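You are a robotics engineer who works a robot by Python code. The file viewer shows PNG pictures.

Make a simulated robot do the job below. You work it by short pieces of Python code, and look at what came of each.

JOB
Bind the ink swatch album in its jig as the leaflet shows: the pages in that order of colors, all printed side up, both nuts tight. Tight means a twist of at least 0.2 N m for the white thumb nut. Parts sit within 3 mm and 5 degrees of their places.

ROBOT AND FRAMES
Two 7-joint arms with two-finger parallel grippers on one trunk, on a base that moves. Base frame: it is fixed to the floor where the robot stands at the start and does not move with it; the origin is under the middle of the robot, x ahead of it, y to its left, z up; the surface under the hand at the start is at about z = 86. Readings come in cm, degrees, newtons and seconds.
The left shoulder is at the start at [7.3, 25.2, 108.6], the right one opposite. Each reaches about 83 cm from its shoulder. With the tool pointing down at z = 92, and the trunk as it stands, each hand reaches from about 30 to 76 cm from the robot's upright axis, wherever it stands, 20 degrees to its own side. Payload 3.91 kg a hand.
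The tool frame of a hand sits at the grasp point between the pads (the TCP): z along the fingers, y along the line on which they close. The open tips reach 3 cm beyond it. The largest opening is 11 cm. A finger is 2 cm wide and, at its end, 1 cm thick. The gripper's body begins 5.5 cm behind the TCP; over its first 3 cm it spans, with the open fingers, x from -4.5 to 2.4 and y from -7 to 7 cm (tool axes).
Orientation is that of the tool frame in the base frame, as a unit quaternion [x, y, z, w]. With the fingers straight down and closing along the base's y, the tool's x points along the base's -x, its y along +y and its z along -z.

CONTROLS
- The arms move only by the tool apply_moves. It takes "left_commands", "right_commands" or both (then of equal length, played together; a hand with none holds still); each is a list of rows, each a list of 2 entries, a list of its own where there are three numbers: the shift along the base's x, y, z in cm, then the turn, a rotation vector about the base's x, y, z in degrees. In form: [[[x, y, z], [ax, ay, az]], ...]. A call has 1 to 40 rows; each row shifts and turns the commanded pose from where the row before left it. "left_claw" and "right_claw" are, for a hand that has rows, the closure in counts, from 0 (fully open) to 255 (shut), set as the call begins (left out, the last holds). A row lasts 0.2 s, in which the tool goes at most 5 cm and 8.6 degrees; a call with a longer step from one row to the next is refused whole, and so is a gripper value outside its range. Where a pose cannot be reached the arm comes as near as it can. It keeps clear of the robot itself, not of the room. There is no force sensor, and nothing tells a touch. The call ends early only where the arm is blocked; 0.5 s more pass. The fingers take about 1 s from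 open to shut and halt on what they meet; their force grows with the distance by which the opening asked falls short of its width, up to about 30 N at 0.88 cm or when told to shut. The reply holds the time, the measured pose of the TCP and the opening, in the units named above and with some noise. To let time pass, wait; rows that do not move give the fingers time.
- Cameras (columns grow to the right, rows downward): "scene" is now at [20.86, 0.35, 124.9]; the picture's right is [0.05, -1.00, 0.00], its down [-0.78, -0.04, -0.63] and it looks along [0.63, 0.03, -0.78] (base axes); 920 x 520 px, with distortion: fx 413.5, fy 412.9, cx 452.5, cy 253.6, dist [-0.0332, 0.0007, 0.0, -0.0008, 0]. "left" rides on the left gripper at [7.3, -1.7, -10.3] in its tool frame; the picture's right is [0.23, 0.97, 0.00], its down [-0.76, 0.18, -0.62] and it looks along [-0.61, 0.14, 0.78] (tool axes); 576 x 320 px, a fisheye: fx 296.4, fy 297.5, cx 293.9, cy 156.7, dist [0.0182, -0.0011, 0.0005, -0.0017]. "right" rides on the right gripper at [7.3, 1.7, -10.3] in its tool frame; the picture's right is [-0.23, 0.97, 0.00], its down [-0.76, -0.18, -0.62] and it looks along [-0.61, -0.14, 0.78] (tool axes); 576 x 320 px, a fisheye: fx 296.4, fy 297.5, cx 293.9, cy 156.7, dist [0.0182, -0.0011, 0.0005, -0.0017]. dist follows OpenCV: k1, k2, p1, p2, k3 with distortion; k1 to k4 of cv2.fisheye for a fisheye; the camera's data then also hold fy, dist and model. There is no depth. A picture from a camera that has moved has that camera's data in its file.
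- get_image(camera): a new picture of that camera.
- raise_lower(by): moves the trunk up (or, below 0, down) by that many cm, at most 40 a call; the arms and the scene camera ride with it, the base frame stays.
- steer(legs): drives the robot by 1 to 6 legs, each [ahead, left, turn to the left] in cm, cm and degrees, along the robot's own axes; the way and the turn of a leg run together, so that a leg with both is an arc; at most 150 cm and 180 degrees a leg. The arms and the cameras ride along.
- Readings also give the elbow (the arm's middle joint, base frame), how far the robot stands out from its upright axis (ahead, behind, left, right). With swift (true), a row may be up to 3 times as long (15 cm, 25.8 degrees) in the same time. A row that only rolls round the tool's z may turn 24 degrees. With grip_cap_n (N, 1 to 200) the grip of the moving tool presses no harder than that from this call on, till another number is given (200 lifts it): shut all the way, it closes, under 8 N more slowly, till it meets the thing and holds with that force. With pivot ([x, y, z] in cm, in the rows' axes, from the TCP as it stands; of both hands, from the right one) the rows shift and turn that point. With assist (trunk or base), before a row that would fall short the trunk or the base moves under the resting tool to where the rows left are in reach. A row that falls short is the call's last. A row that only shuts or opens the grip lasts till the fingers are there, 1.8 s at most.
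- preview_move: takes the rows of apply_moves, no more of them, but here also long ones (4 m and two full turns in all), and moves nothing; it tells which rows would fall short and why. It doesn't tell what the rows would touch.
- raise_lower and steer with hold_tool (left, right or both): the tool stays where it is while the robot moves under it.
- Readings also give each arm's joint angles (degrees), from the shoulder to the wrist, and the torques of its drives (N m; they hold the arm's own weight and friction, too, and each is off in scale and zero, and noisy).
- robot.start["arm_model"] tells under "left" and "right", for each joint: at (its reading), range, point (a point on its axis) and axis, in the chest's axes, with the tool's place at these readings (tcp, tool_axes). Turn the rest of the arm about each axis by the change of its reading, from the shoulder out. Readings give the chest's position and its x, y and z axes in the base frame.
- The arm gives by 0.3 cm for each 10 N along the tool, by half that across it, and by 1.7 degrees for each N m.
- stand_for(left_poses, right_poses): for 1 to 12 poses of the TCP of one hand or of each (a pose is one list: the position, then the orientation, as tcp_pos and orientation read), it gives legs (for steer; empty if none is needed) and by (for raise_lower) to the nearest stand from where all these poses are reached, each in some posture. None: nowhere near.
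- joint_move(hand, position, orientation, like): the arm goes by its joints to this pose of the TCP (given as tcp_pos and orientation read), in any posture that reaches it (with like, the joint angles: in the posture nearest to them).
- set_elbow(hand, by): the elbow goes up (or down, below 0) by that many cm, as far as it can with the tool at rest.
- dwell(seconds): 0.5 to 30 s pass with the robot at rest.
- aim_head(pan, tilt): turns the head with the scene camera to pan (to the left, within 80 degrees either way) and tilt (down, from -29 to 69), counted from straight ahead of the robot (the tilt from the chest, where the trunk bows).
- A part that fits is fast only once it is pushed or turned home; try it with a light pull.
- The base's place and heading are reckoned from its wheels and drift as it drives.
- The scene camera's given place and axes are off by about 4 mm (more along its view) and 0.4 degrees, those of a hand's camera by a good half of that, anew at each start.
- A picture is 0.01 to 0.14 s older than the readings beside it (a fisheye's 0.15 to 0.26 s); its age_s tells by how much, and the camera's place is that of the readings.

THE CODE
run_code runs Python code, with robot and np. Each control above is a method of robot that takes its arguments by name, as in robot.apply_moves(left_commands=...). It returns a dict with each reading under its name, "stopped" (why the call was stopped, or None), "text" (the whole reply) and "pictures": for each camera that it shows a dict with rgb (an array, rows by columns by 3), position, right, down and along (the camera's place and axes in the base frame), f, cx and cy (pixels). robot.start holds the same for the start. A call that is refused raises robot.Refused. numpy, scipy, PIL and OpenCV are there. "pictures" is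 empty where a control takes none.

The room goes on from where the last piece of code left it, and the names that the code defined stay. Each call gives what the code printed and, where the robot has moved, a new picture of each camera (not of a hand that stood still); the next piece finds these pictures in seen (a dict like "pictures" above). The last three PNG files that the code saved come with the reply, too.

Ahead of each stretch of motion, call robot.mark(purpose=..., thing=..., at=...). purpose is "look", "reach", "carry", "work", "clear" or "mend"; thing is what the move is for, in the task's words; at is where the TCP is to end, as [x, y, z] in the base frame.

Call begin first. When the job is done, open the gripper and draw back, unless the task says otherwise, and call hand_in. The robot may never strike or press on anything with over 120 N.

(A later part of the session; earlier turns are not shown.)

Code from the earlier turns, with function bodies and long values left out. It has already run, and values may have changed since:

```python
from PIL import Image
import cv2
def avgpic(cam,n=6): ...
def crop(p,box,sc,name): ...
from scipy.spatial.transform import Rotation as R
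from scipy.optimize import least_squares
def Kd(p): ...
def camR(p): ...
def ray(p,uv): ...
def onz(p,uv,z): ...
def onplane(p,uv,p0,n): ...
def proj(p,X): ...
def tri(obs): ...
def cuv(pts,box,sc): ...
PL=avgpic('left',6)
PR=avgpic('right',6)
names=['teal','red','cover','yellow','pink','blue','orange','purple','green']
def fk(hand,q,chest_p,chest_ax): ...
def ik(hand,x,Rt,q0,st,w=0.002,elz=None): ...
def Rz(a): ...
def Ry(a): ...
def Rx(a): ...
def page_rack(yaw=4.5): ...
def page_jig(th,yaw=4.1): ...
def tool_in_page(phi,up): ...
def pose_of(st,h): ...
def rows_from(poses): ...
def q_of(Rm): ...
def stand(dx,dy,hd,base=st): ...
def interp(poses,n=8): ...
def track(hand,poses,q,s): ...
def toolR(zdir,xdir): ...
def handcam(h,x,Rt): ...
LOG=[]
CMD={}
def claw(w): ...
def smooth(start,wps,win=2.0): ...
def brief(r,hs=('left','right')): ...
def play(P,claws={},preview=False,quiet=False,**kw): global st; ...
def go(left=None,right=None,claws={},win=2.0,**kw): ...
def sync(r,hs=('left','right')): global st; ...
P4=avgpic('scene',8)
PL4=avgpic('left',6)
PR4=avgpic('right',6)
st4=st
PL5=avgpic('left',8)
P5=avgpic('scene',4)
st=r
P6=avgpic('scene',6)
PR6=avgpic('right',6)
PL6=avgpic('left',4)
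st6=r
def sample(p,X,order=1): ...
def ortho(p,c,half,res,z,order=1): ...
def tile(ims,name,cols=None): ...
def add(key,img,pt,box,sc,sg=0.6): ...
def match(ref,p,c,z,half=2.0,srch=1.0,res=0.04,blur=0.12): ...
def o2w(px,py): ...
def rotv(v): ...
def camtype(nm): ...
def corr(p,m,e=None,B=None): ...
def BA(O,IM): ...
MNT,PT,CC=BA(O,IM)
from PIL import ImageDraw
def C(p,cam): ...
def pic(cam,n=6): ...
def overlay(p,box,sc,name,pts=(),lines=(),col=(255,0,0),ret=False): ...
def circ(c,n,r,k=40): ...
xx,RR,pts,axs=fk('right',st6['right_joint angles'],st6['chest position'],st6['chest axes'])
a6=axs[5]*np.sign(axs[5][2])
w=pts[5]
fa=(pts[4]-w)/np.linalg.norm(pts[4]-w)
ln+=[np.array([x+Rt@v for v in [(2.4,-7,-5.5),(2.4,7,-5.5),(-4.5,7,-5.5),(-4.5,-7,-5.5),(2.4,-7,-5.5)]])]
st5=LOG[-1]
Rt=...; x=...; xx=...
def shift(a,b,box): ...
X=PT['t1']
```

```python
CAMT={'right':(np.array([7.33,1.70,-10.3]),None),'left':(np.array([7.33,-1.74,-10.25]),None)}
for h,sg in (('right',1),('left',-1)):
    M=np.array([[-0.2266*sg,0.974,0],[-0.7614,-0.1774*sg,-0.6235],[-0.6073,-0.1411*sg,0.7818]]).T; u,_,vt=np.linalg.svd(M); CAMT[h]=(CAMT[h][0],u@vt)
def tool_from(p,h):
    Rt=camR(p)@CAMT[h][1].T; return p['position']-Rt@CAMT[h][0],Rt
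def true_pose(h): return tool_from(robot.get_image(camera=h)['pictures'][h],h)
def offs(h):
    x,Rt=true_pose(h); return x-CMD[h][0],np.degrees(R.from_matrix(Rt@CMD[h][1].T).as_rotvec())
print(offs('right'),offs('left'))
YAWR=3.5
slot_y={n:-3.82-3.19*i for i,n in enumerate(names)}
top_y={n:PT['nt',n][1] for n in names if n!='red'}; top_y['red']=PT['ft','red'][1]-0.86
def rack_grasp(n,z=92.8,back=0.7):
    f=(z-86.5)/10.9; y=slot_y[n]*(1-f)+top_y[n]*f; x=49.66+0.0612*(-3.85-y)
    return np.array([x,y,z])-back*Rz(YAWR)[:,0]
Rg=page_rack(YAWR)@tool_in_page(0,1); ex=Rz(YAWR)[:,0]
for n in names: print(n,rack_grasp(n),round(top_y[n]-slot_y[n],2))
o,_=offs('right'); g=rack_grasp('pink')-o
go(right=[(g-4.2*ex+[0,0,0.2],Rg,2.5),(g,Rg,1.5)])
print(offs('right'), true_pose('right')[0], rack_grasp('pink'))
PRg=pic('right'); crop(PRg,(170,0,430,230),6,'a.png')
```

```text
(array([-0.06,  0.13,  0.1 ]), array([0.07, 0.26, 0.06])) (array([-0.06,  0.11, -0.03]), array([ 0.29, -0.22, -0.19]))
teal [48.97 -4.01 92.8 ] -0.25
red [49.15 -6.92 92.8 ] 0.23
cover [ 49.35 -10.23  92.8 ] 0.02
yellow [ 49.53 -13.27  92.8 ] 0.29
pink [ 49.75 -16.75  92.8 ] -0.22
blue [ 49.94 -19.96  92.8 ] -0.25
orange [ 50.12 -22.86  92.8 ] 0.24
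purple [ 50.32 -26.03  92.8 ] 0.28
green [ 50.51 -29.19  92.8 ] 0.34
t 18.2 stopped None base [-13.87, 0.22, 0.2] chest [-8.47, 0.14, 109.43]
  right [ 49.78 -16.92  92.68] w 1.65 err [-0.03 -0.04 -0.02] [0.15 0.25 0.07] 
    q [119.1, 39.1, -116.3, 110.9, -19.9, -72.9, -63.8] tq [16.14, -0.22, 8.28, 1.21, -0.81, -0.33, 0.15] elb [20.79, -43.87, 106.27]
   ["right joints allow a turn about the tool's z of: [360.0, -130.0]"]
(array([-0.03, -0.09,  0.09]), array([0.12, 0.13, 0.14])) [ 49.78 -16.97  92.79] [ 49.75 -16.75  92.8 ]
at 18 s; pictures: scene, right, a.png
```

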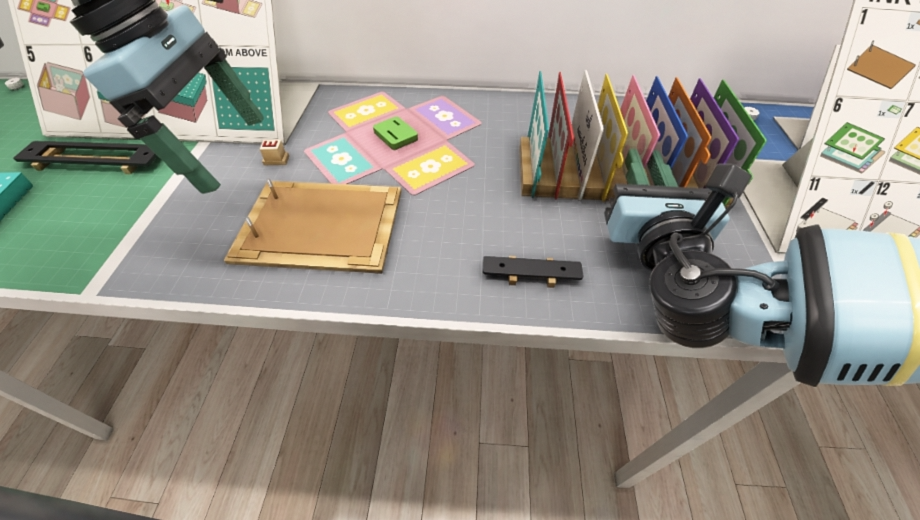

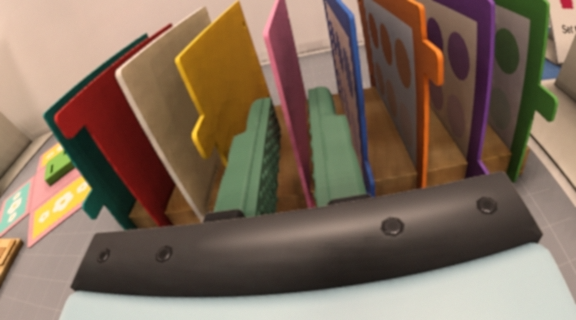

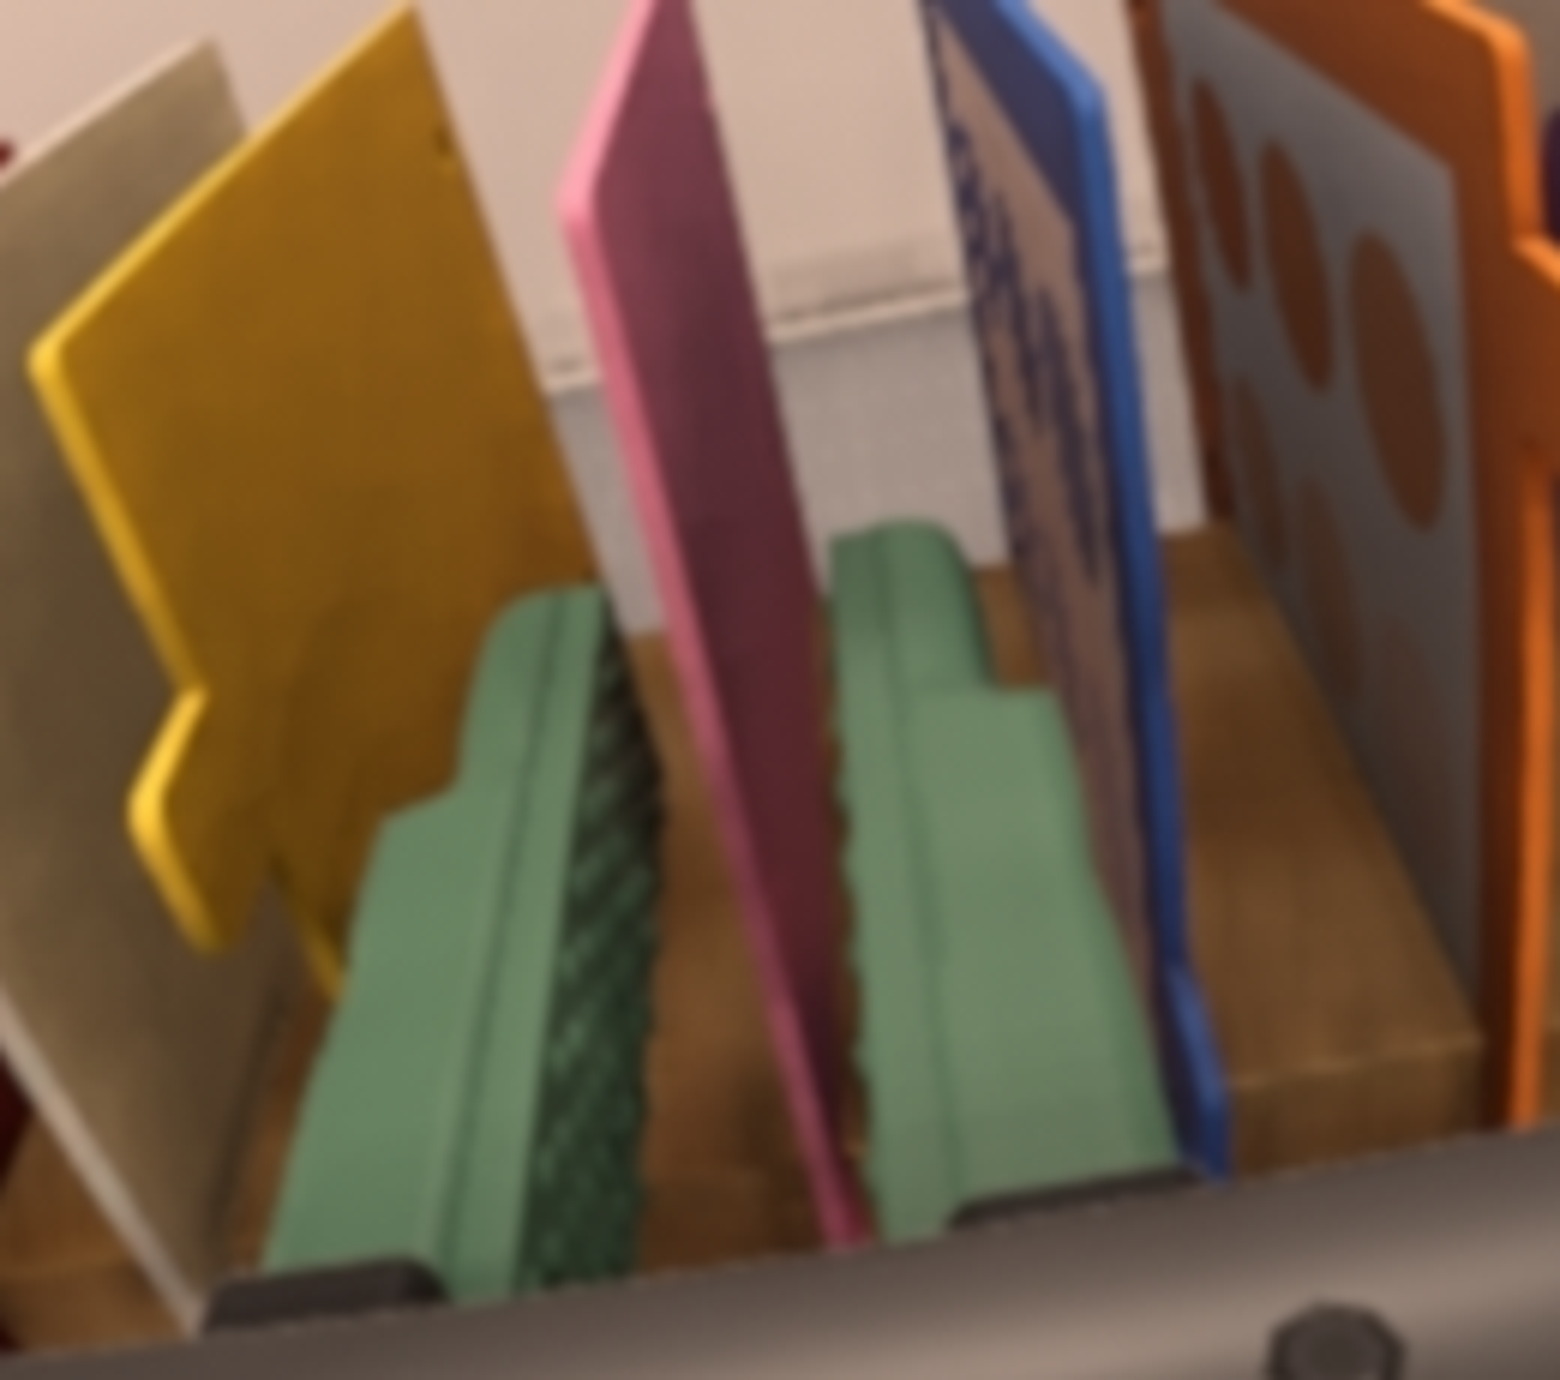

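```python
MNT['right']=np.array([0.01,-0.05,0.3,-0.08,0.06,-0.15])
def toolcam(p,h):
    q=dict(p); q['position']=CAMT[h][0].copy(); q['right'],q['down'],q['along']=CAMT[h][1].T; return corr(q,MNT[h])
tc=toolcam(PRg,'right')
print(onplane(tc,cuv([(573,210),(668,620),(745,900),(835,1230)],(170,0),6),[0,0,0.7],np.array([0,0,1.])))
print(onplane(tc,cuv([(602,586),(833,540)],(170,0),6),[0,0,3.0],np.array([0,0,1.])))
print(onplane(tc,cuv([(563,800),(838,780)],(170,0),6),[1,0,0],np.array([1,0,0.])))
print(onplane(tc,cuv([(42,358),(1092,95),(1510,40)],(170,0),6),[0,0,0.7],np.array([0,0,1.])))
```

```text
[[ 4.59 -0.01  0.7 ]
 [ 1.67 -0.14  0.7 ]
 [-0.78 -0.17  0.7 ]
 [-4.56 -0.21  0.7 ]]
[[ 0.92 -0.98  3.  ]
 [ 0.91  0.95  3.  ]]
[[ 1.   -1.   -0.23]
 [ 1.    0.85 -0.62]]
[[ 4.62 -3.66  0.7 ]
 [ 4.64  3.2   0.7 ]
 [ 4.64  5.89  0.7 ]]
at 18 s; pictures: none, as the robot has not moved
```

```python
Rg0=page_rack(0)@tool_in_page(0,1)
def YPR(y,p,r_): return Rz(y)@Ry(p)@Rx(r_)@Rg0
def boxpts(x,y,z,s=1.0):
    g=[np.linspace(a,b,max(2,int(np.ceil((b-a)/s))+1)) for a,b in (x,y,z)]
    return np.stack(np.meshgrid(*g,indexing='ij'),-1).reshape(-1,3)
def hand_pts(h,w):
    sg=1 if h=='right' else -1; P={}
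    P['body']=np.r_[boxpts((-4.5,2.4),(-6.1,6.1),(-11.5,-5.5),1.3)]
    P['cam']=boxpts((3,9.3),(1.7*sg-1.7,1.7*sg+1.7),(-14,-10),1.3)
    P['flange']=np.concatenate([circ([0,0,z],[0,0,1],3.9,16) for z in (-12,-14.5)])
    f=np.r_[boxpts((-1,1),(w/2,w/2+1.05),(0.9,3),.7),boxpts((-1.1,1.1),(w/2,w/2+1.65),(-5.5,0.9),.9)]
    P['fing']=np.r_[f,f*[1,-1,1]]
    return P
PAGEPTS=boxpts((-6.3,4.6),(-.1,.1),(0.7,15.1),1.0)
YAWJ=3.3; inrack=list(names); nstack=0; bar_home=True
def obstacles():
    B={}  # name: (centre, R, half)
    for n in inrack: B[n]=(np.array([49.66+0.0612*(-3.85-slot_y[n]),(slot_y[n]+top_y[n])/2,92.1])+ex*(6.5 if n!='cover' else 7.2),Rz(YAWR),np.array([7.9 if n!='cover' else 7.3,0.25,5.6]))
    B['rack']=(np.array([56.6,-16.2,87.2]),Rz(YAWR),np.array([5.6,14.6,1.3]))
    B['table']=(np.array([54,0,84.1]),Rz(3.5),np.array([26,120,2.0]))
    if bar_home: B['bar']=(np.array([36.95,-3.9,86.5]),Rz(3.5),np.array([2.4,5.8,1.0]))
    B['jig']=(np.array([41.3,23.7,86.1]),Rz(YAWJ),np.array([7.3,9.6,1.15]))
    if nstack: B['stack']=(np.array([41.3,23.5,87.1]),Rz(YAWJ),np.array([5.5,7.95,0.1+0.2*nstack]))
    for k in ('t0','t1'): B[k]=(PT[k]-[0,0,2],np.eye(3),np.array([.25,.25,2]))
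    B['green_block']=(np.array([62,18,87]),np.eye(3),np.array([3.5,3.5,1.8]))
    B['leafletR']=(np.array([58,-55,100]),Rz(3.5),np.array([9.5,22.5,15]))
    B['leafletL']=(np.array([66,57,100]),Rz(3.5),np.array([9.5,22.5,15]))
    return B
def bdist(X,b):
    d=np.abs((X-b[0])@b[1])-b[2]; return np.linalg.norm(np.maximum(d,0),axis=1)+np.minimum(d.max(1),0)
from scipy.spatial import cKDTree
def check(h,poses,w,held=None,skip=(),lim=2.0,q0=None,ow=11):
    B=obstacles(); poses=interp(poses,2); oh='left' if h=='right' else 'right'
    other=cKDTree(np.concatenate(list(hand_pts(oh,ow).values()))@CMD[oh][1].T+CMD[oh][0])
    tr=track(h,poses,np.array(st[h+'_joint angles'] if q0 is None else q0,float),st); res={}
    HP=hand_pts(h,w)
    if held is not None: HP['held']=held
    for i,((x,Rt),(q,e,el,wr)) in enumerate(zip(poses,tr)):
        parts={k:(v@Rt.T+x,0) for k,v in HP.items()}; wr=x-19*Rt[:,2]; parts['wrist']=(wr[None],4.9)
        d=(el-wr)/np.linalg.norm(el-wr); parts['fore']=(wr+np.outer(np.arange(12,31,2),d),6.5)
        for k,(X,rad) in parts.items():
            for n,b in list(B.items())+[('otherhand',None)]:
                if n in skip: continue
                m=(other.query(X)[0].min() if b is None else bdist(X,b).min())-rad
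                if m<res.get((k,n),(lim,))[0]: res[k,n]=(round(float(m),2),i/2)
    print('rows',(len(poses)-1)//2,'near:',res); print('  q end',tr[-1][0].round(0),'min|j6| %.0f'%min(abs(t[0][5]) for t in tr),'maxerr %.2f'%max(t[1] for t in tr))
    return tr
HOLE_T=np.array([-0.85,0,13.9]); postmid=(PT['t0']+PT['t1'])/2; TH=12
def at_holes(Xh,Rt,ht=None): return np.array(Xh)-Rt@(HOLE_T if ht is None else ht)
def carry_wps(g,hover):
    up=g+[0,0,12.3]-3*ex
    f=lambda y:np.clip((y+30)/26,0,1)
    return [(g+[0,0,2.5],Rg,1.6),(up,Rg,4),(np.array([43,0.45*g[1]+5,104.8]),YPR(32,3,38),4.2,8.2),(np.array([39.5,10.5,98.3]),YPR(70,10,82),4.2,8.2),(hover[0]+[-0.4,-0.8,1.0],Rz(-3)@hover[1],3,6),(hover[0],hover[1],1.2,3)]
Rj=YPR(90+YAWJ,TH,90); hover=(at_holes(postmid+[0,0,0.85],Rj),Rj); print(hover[0])
g=CMD['right'][0]+[0,0.17,0]
path=smooth((g,Rg),carry_wps(g,hover))
tr=check('right',path,0.2,PAGEPTS,skip=('pink',))
print(np.array([t[0] for t in tr[::4]]).round(0))
play({'right':[CMD['right']]+path},preview=True)
```

```text
[42.54 16.67 93.96]
rows 24 near: {('body', 'bar'): (1.81, 0.0), ('fing', 'yellow'): (1.43, 0.0), ('fing', 'blue'): (1.23, 3.5), ('held', 'rack'): (-1.2, 1.5), ('held', 'table'): (0.3, 0.0), ('wrist', 'table'): (1.7, 0.0), ('held', 'yellow'): (0.56, 6.0), ('held', 'cover'): (0.39, 7.0), ('held', 'red'): (0.32, 7.5), ('held', 'teal'): (0.34, 8.5), ('cam', 'teal'): (1.43, 19.5), ('held', 't0'): (0.77, 24.0), ('held', 't1'): (0.64, 24.0), ('wrist', 'teal'): (0.11, 24.0), ('wrist', 'red'): (1.95, 24.0)}
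  q end [ 124.    5. -115.   68.   24.   33.  -22.] min|j6| 1 maxerr 0.00
[[ 119.   39. -116.  111.  -20.  -73.  -64.]
 [ 121.   39. -116.  112.  -18.  -73.  -65.]
 [ 127.   42. -113.  119.  -11.  -74.  -70.]
 [ 132.   44. -109.  124.   -3.  -73.  -72.]
 [ 130.   42. -105.  125.   -0.  -66.  -63.]
 [ 126.   39. -100.  124.   -1.  -58.  -53.]
 [ 122.   36.  -96.  122.    0.  -49.  -45.]
 [ 120.   34.  -94.  118.    7.  -38.  -41.]
 [ 117.   30.  -94.  112.   13.  -25.  -37.]
 [ 116.   26.  -95.  104.   19.  -10.  -33.]
 [ 122.   18. -106.   90.   25.    9.  -30.]
 [ 124.    8. -114.   74.   25.   28.  -23.]
 [ 124.    5. -115.   68.   24.   33.  -22.]]
preview 25 rows: every row is in reach
at 18 s; pictures: scene
```

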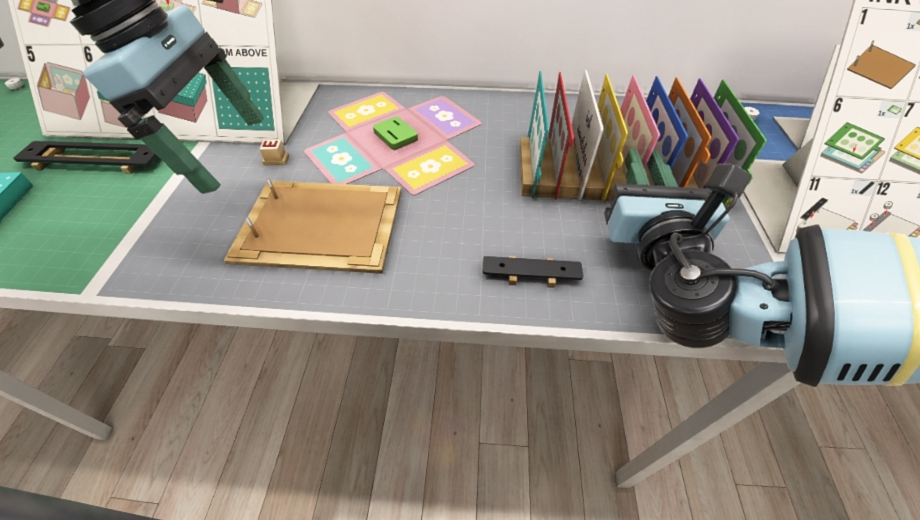

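```python
def carry_wps(g,hover):
    up=g+[0,0,14.0]-3*ex
    return [(g+[0,0,2.5],Rg,1.6),(up,Rg,4),(np.array([43,0.45*g[1]+5,106.0]),YPR(32,3,38),4.2,8.2),(np.array([39.0,10.8,98.8]),YPR(68,10,82),4.2,8.2),(hover[0]+[-0.6,-0.8,1.0],Rz(-4)@hover[1],3,6),(hover[0],hover[1],1.2,3)]
play({'right':[CMD['right'],(g,Rg),(g,Rg),(g,Rg)]},claws={'right':255})
PRg=pic('right'); crop(PRg,(170,0,430,230),5,'a.png')
hover=(at_holes(postmid+[0,0,1.2],Rj),Rj)
path=smooth(CMD['right'],carry_wps(g,hover))
tr=check('right',path,0.2,PAGEPTS,skip=('pink',))
play({'right':path},preview=True)
```

```text
t 18.9 stopped None base [-13.87, 0.22, 0.2] chest [-8.47, 0.14, 109.43]
  right [ 49.72 -16.55  92.81] w 0.09 err [-0.09  0.16  0.11] [0.15 0.25 0.07] 
    q [119.0, 38.8, -116.2, 110.8, -19.7, -73.1, -63.9] tq [15.81, 0.7, 8.11, 1.07, -0.76, -0.41, 0.11] elb [20.73, -43.78, 106.36]
   ["right joints allow a turn about the tool's z of: [360.0, -130.0]"]
rows 24 near: {('body', 'bar'): (1.81, 0.0), ('fing', 'yellow'): (1.43, 0.0), ('fing', 'blue'): (1.23, 3.5), ('held', 'rack'): (-1.14, 1.5), ('held', 'table'): (0.3, 0.0), ('wrist', 'table'): (1.7, 0.0), ('held', 'yellow'): (1.98, 6.5), ('held', 'cover'): (1.98, 7.0), ('held', 'red'): (1.75, 8.0), ('held', 'teal'): (1.64, 8.5), ('cam', 'teal'): (1.89, 20.0), ('held', 't1'): (0.99, 24.0), ('held', 't0'): (1.12, 24.0), ('wrist', 'teal'): (0.14, 24.0), ('wrist', 'red'): (1.97, 24.0)}
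  q end [ 125.    5. -116.   68.   26.   33.  -22.] min|j6| 2 maxerr 0.00
preview 24 rows: every row is in reach
at 19 s; pictures: scene, right, a.png
```

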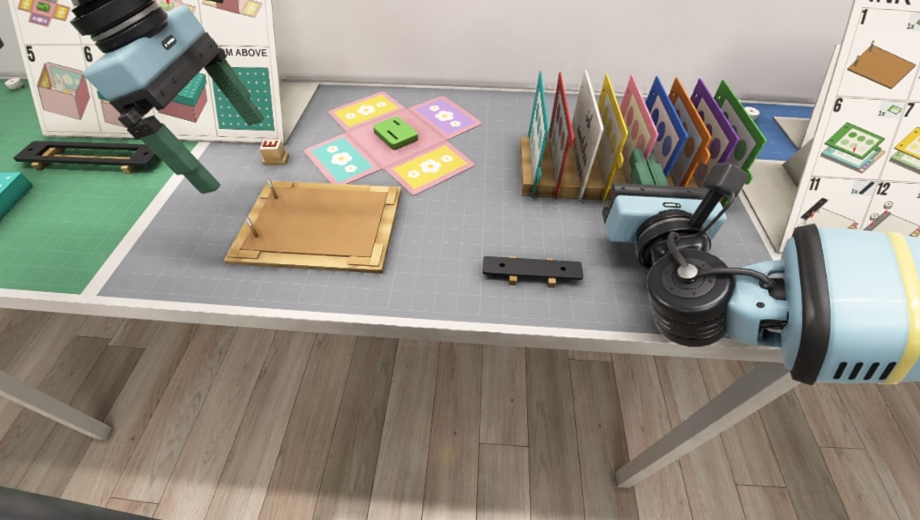

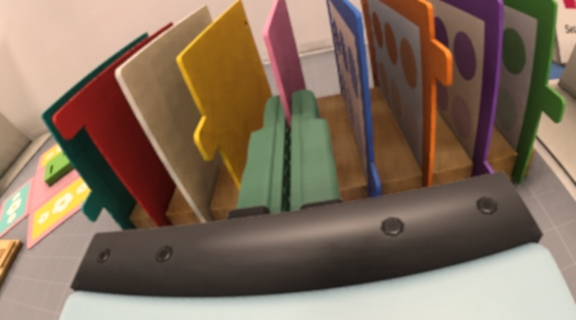

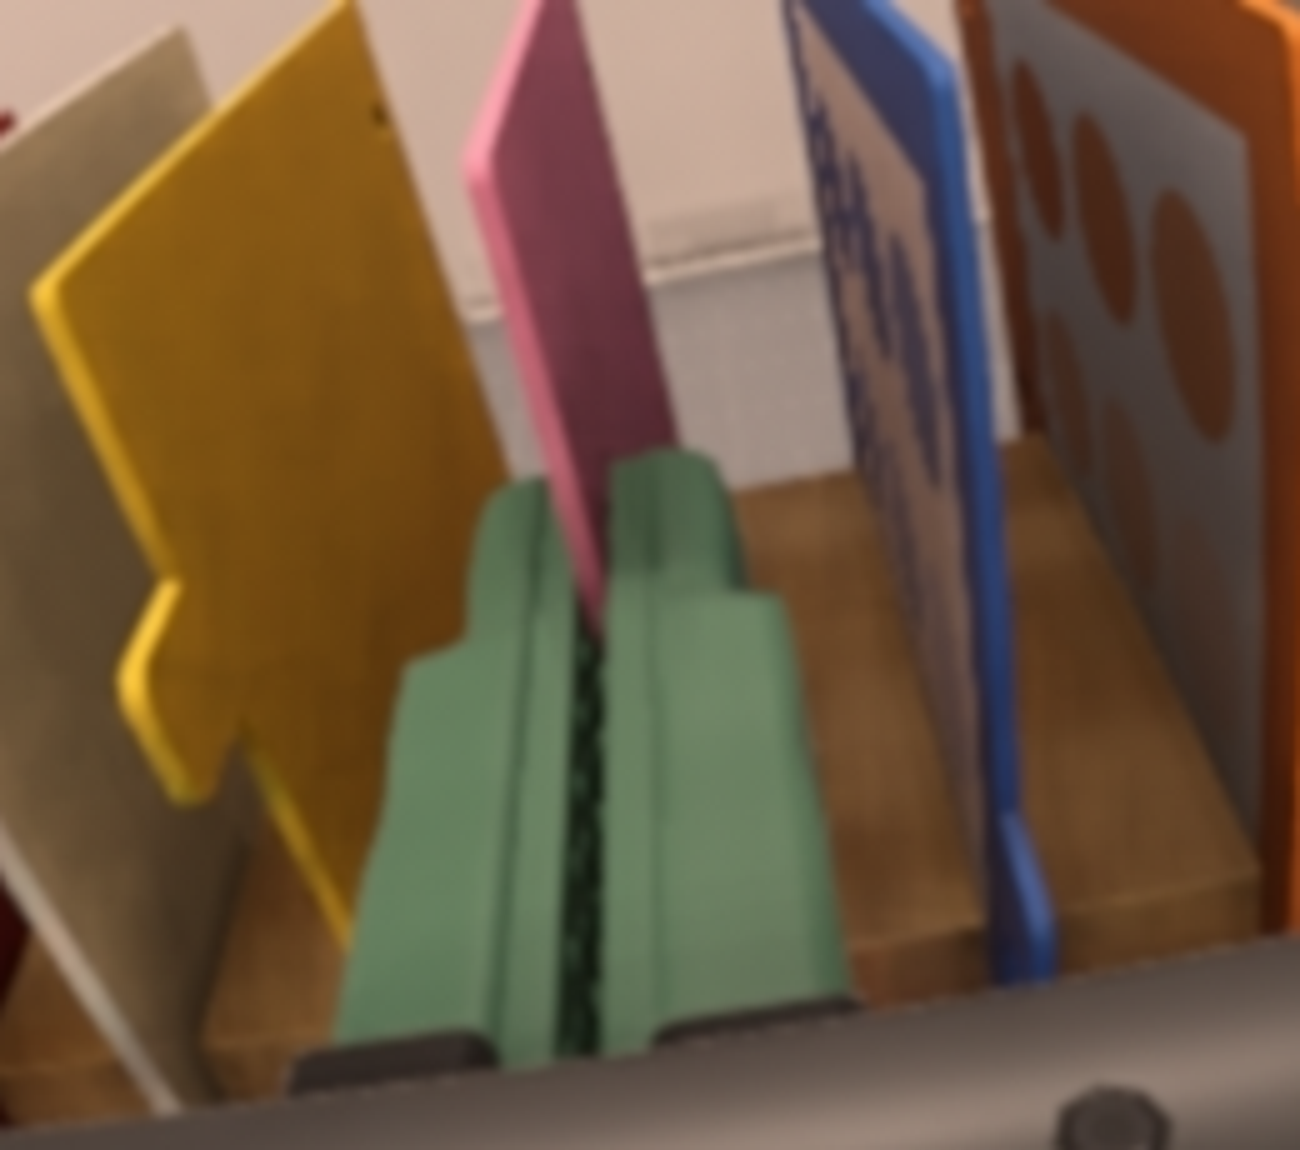

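```python
robot.mark(purpose="carry", thing="pink page", at=list(map(float,at_holes(postmid-[0,0,1],Rj))))
W=carry_wps(g,hover)
go(right=W[:2])
PRg=pic('right'); crop(PRg,(170,0,430,230),5,'a.png')
```

```text
t 20.7 stopped None base [-13.87, 0.22, 0.2] chest [-8.64, -0.1, 109.76]
  right [ 46.62 -16.97 106.51] w 0.09 err [-0.2  -0.08 -0.19] [0.15 0.41 0.23] 
    q [134.3, 45.2, -109.7, 124.4, -1.3, -74.1, -75.9] tq [14.9, -0.49, 8.43, -0.44, -0.89, -0.29, 0.14] elb [18.25, -46.55, 113.59]
   ["right joints allow a turn about the tool's z of: [350.0, -130.0]"]
at 21 s; pictures: scene, right, a.png
```

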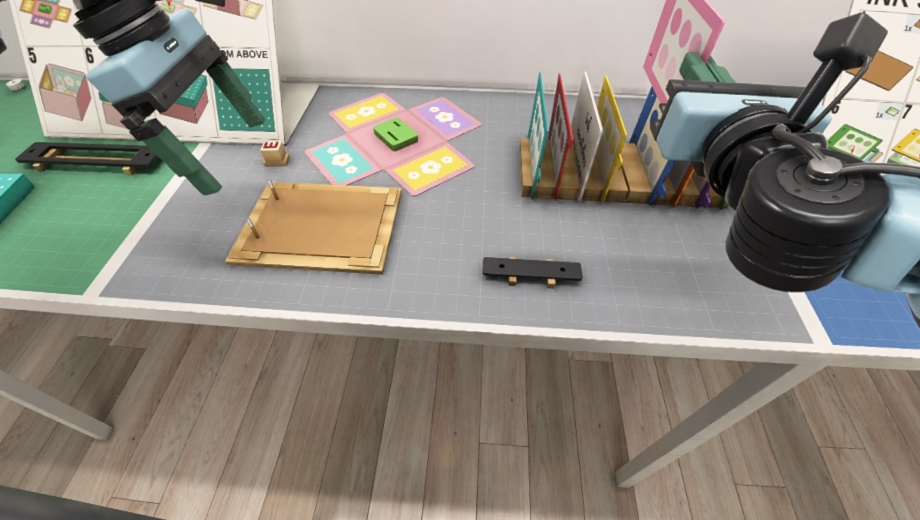

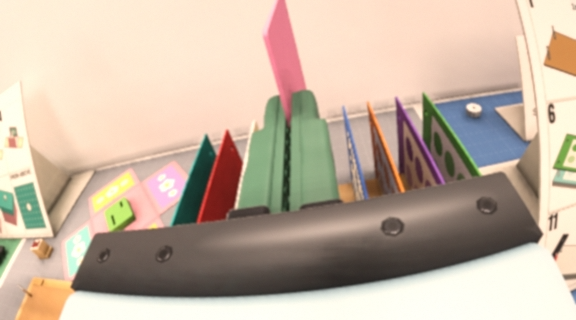

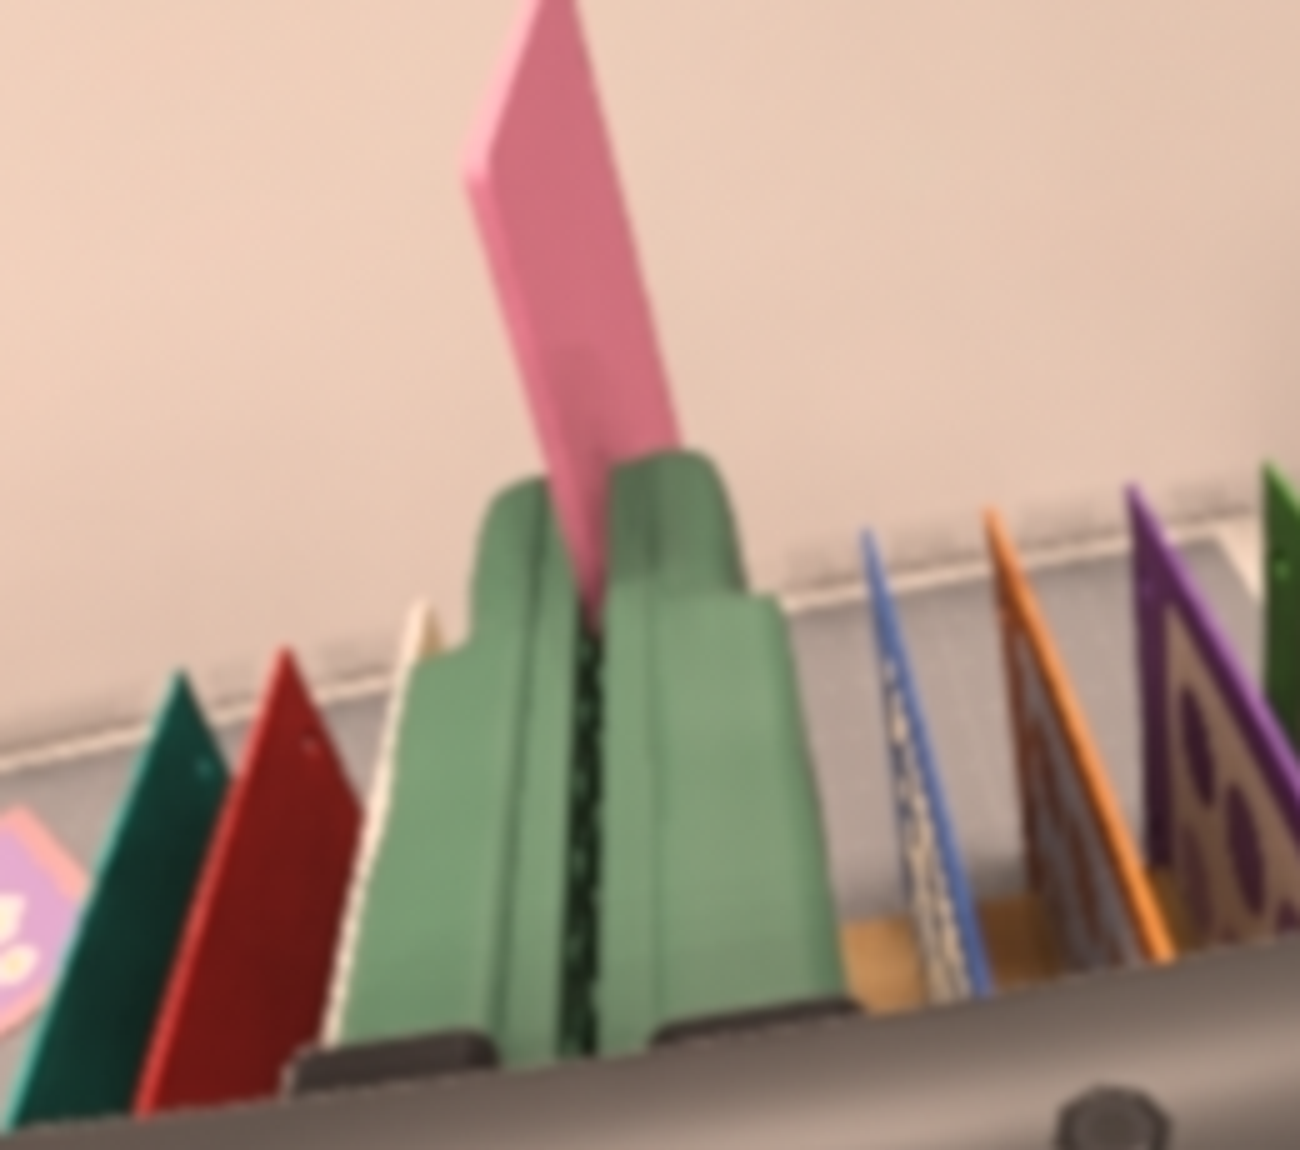

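```python
path=smooth(CMD['right'],W[2:])
tr=check('right',path,0.2,PAGEPTS,skip=('pink',))
pv=robot.preview_move(right_commands=rows_from(path)); print(pv['text'])
if 'every row' in pv['text']:
    play({'right':path}); inrack.remove('pink')
    Lh=pic('left',8); Sh=pic('scene',8); Rh=pic('right',6)
    crop(Lh,(174,0,404,150),7,'a.png'); crop(Sh,(200,130,420,290),7,'b.png')
```

```text
rows 20 near: {('held', 'cover'): (1.96, 2.5), ('held', 'red'): (1.74, 3.5), ('held', 'teal'): (1.64, 4.0), ('cam', 'teal'): (1.84, 15.5), ('held', 't0'): (1.12, 20.0), ('held', 't1'): (0.99, 20.0), ('wrist', 'teal'): (0.14, 20.0), ('wrist', 'red'): (1.97, 20.0)}
  q end [ 124.    4. -116.   67.   26.   34.  -22.] min|j6| 2 maxerr 0.00
every row is in reach
t 25.0 stopped None base [-13.87, 0.22, 0.2] chest [-8.55, 0.13, 109.87]
  right [42.48 16.66 94.22] w 0.09 err [-0.06 -0.01 -0.09] [-0.27 -0.06  0.05] 
    q [124.0, 4.6, -116.2, 67.8, 25.7, 33.5, -22.3] tq [19.96, 0.71, 7.72, -1.5, 0.65, 0.4, 0.17] elb [26.56, -25.01, 109.68]
   ["right joints allow a turn about the tool's z of: [210.0, -200.0]"]
at 25 s; pictures: scene, right, a.png, b.png
```

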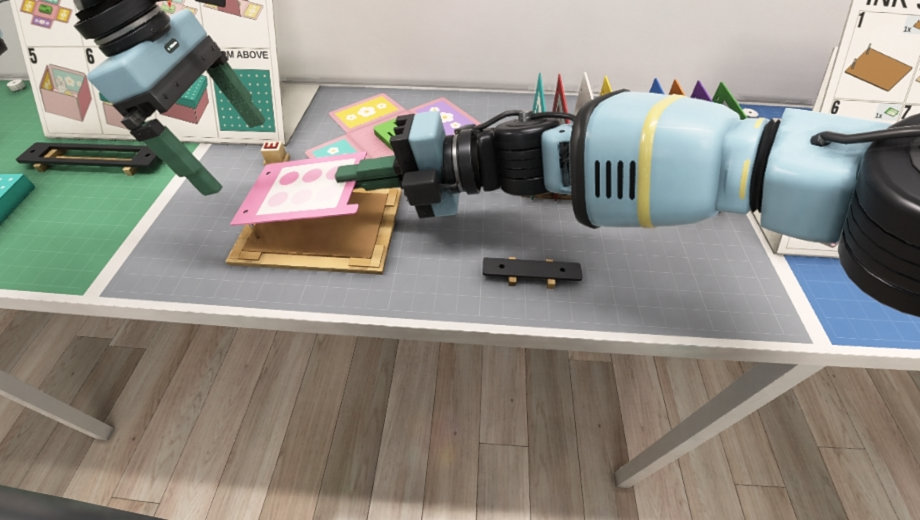

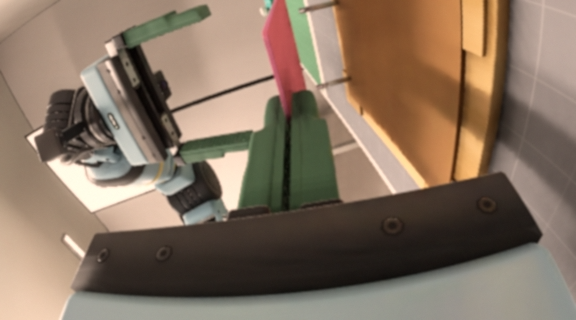

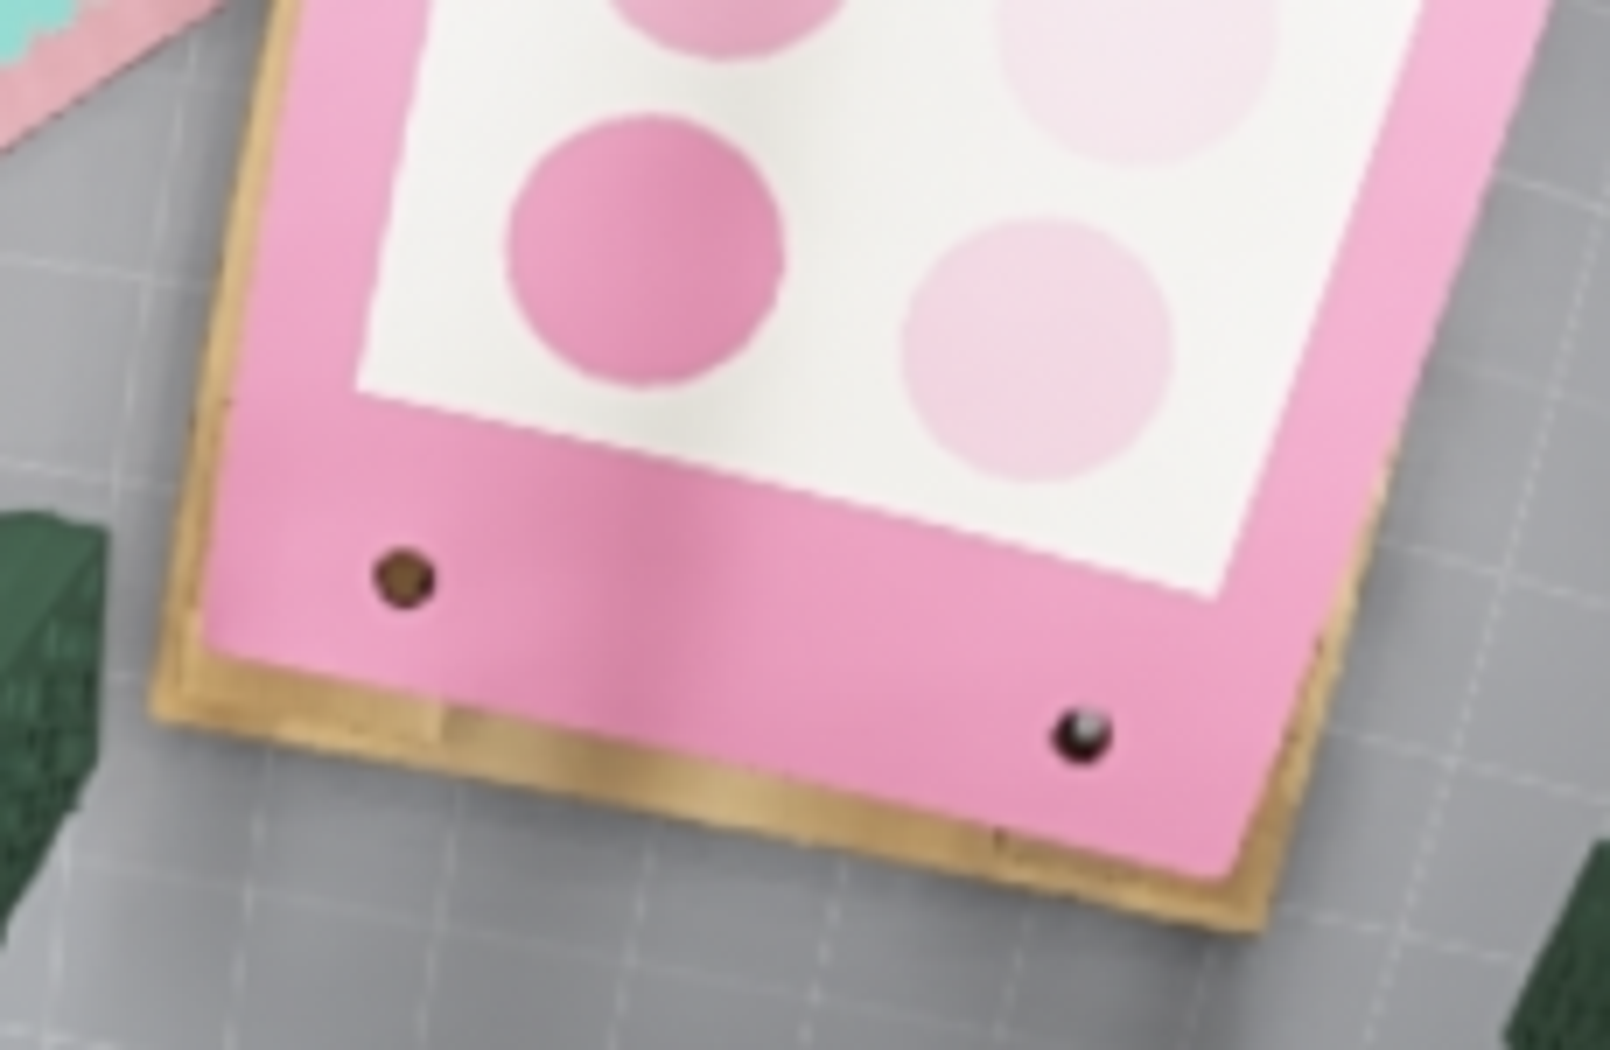

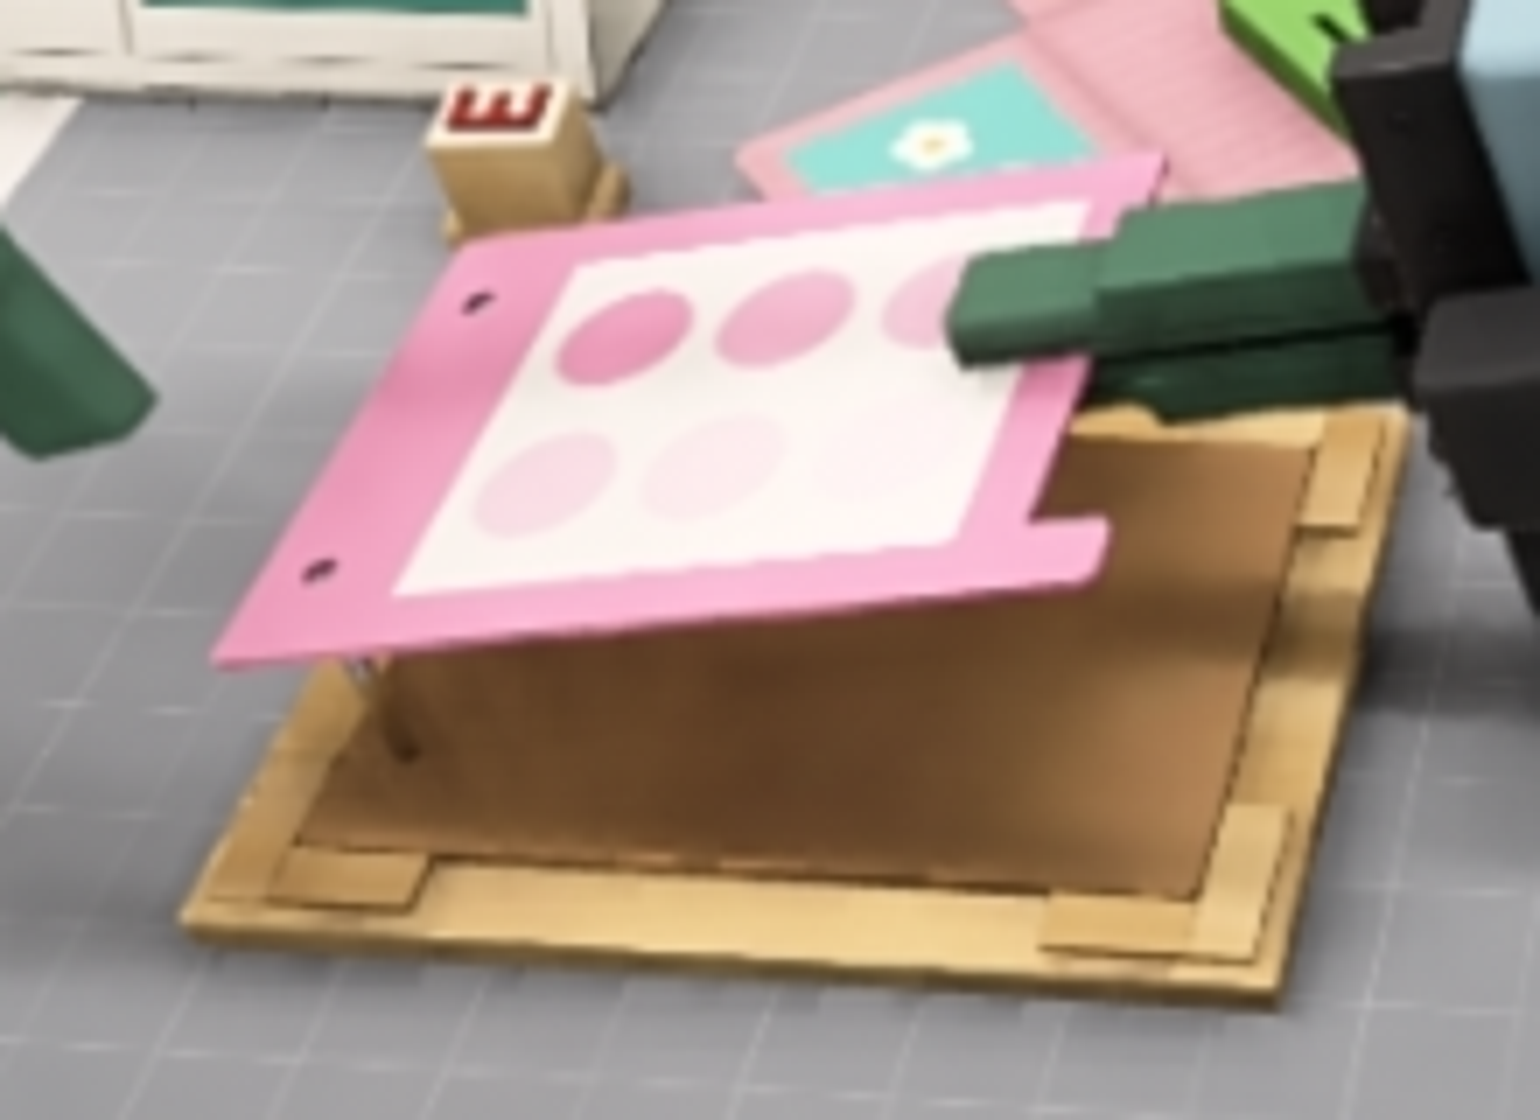

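```python
REF=CC['PL5']
def render_cyl(p,box,c,r,z0,z1,ss=6,rt=None):
    pts=np.r_[circ([c[0],c[1],z0],[0,0,1],r,32),circ([c[0],c[1],z1-0.1],[0,0,1],r,32),circ([c[0],c[1],z1],[0,0,1],r-0.1 if rt is None else rt,32)]
    uv=proj(p,pts); hull=uv[cv2.convexHull(uv.astype(np.float32),returnPoints=False).ravel()]
    yy,xx=np.mgrid[box[1]:box[3],box[0]:box[2]]; P=np.stack([xx,yy],-1).astype(float)
    e=np.roll(hull,-1,0)-hull; n=np.c_[e[:,1],-e[:,0]]; n/=np.linalg.norm(n,axis=1,keepdims=True)+1e-12
    if (n[0]@(hull.mean(0)-hull[0]))>0: n=-n
    return (np.einsum('ijkl,kl->ijk',P[:,:,None]-hull,n)).max(-1)
from scipy.special import erf
ims=[];POST={}
for k in ('t0','t1'):
  for p in (REF,CC['P2']):
    c=PT[k]; u=proj(p,c-[0,0,0.4]).round().astype(int); box=(u[0]-9,u[1]-9,u[0]+10,u[1]+10)
    I=p['rgb'][box[1]:box[3],box[0]:box[2]].astype(float); ch=I[...,0]-I[...,2]
    def mod(v):
        d=render_cyl(p,box,v[:2],v[2],90.25-v[3],90.25); a=0.5-0.5*erf(d/(v[4]*1.414)); return a*v[5]+(1-a)*v[6]
    if p is REF:
        s=least_squares(lambda v:np.r_[(mod(v)-ch).ravel(),(v[3]-1.2)*100],[c[0],c[1],.25,1.2,.7,5,85],loss='soft_l1',f_scale=5,diff_step=None); print(k,s.x.round(3).tolist(),np.std(s.fun)); POST[k]=np.r_[s.x[:2],90.25]
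        ims+=[cv2.resize(a,None,fx=20,fy=20,interpolation=cv2.INTER_NEAREST) for a in (I,np.dstack([ch*2.5]*3),np.dstack([mod(s.x)*2.5]*3))]
tile(ims,'a.png',3); print(np.linalg.norm(POST['t0']-POST['t1']))
crop(Rh,(250,0,370,110),10,'b.png')
```

```text
t0 [37.458, 29.996, 0.236, 1.1, 1.495, -3.378, 86.616] 4.512225719452834
t1 [44.408, 30.413, 0.246, 1.097, 1.525, -1.04, 85.519] 4.448626860524338
6.963192232820644
at 25 s; pictures: a.png, b.png
```

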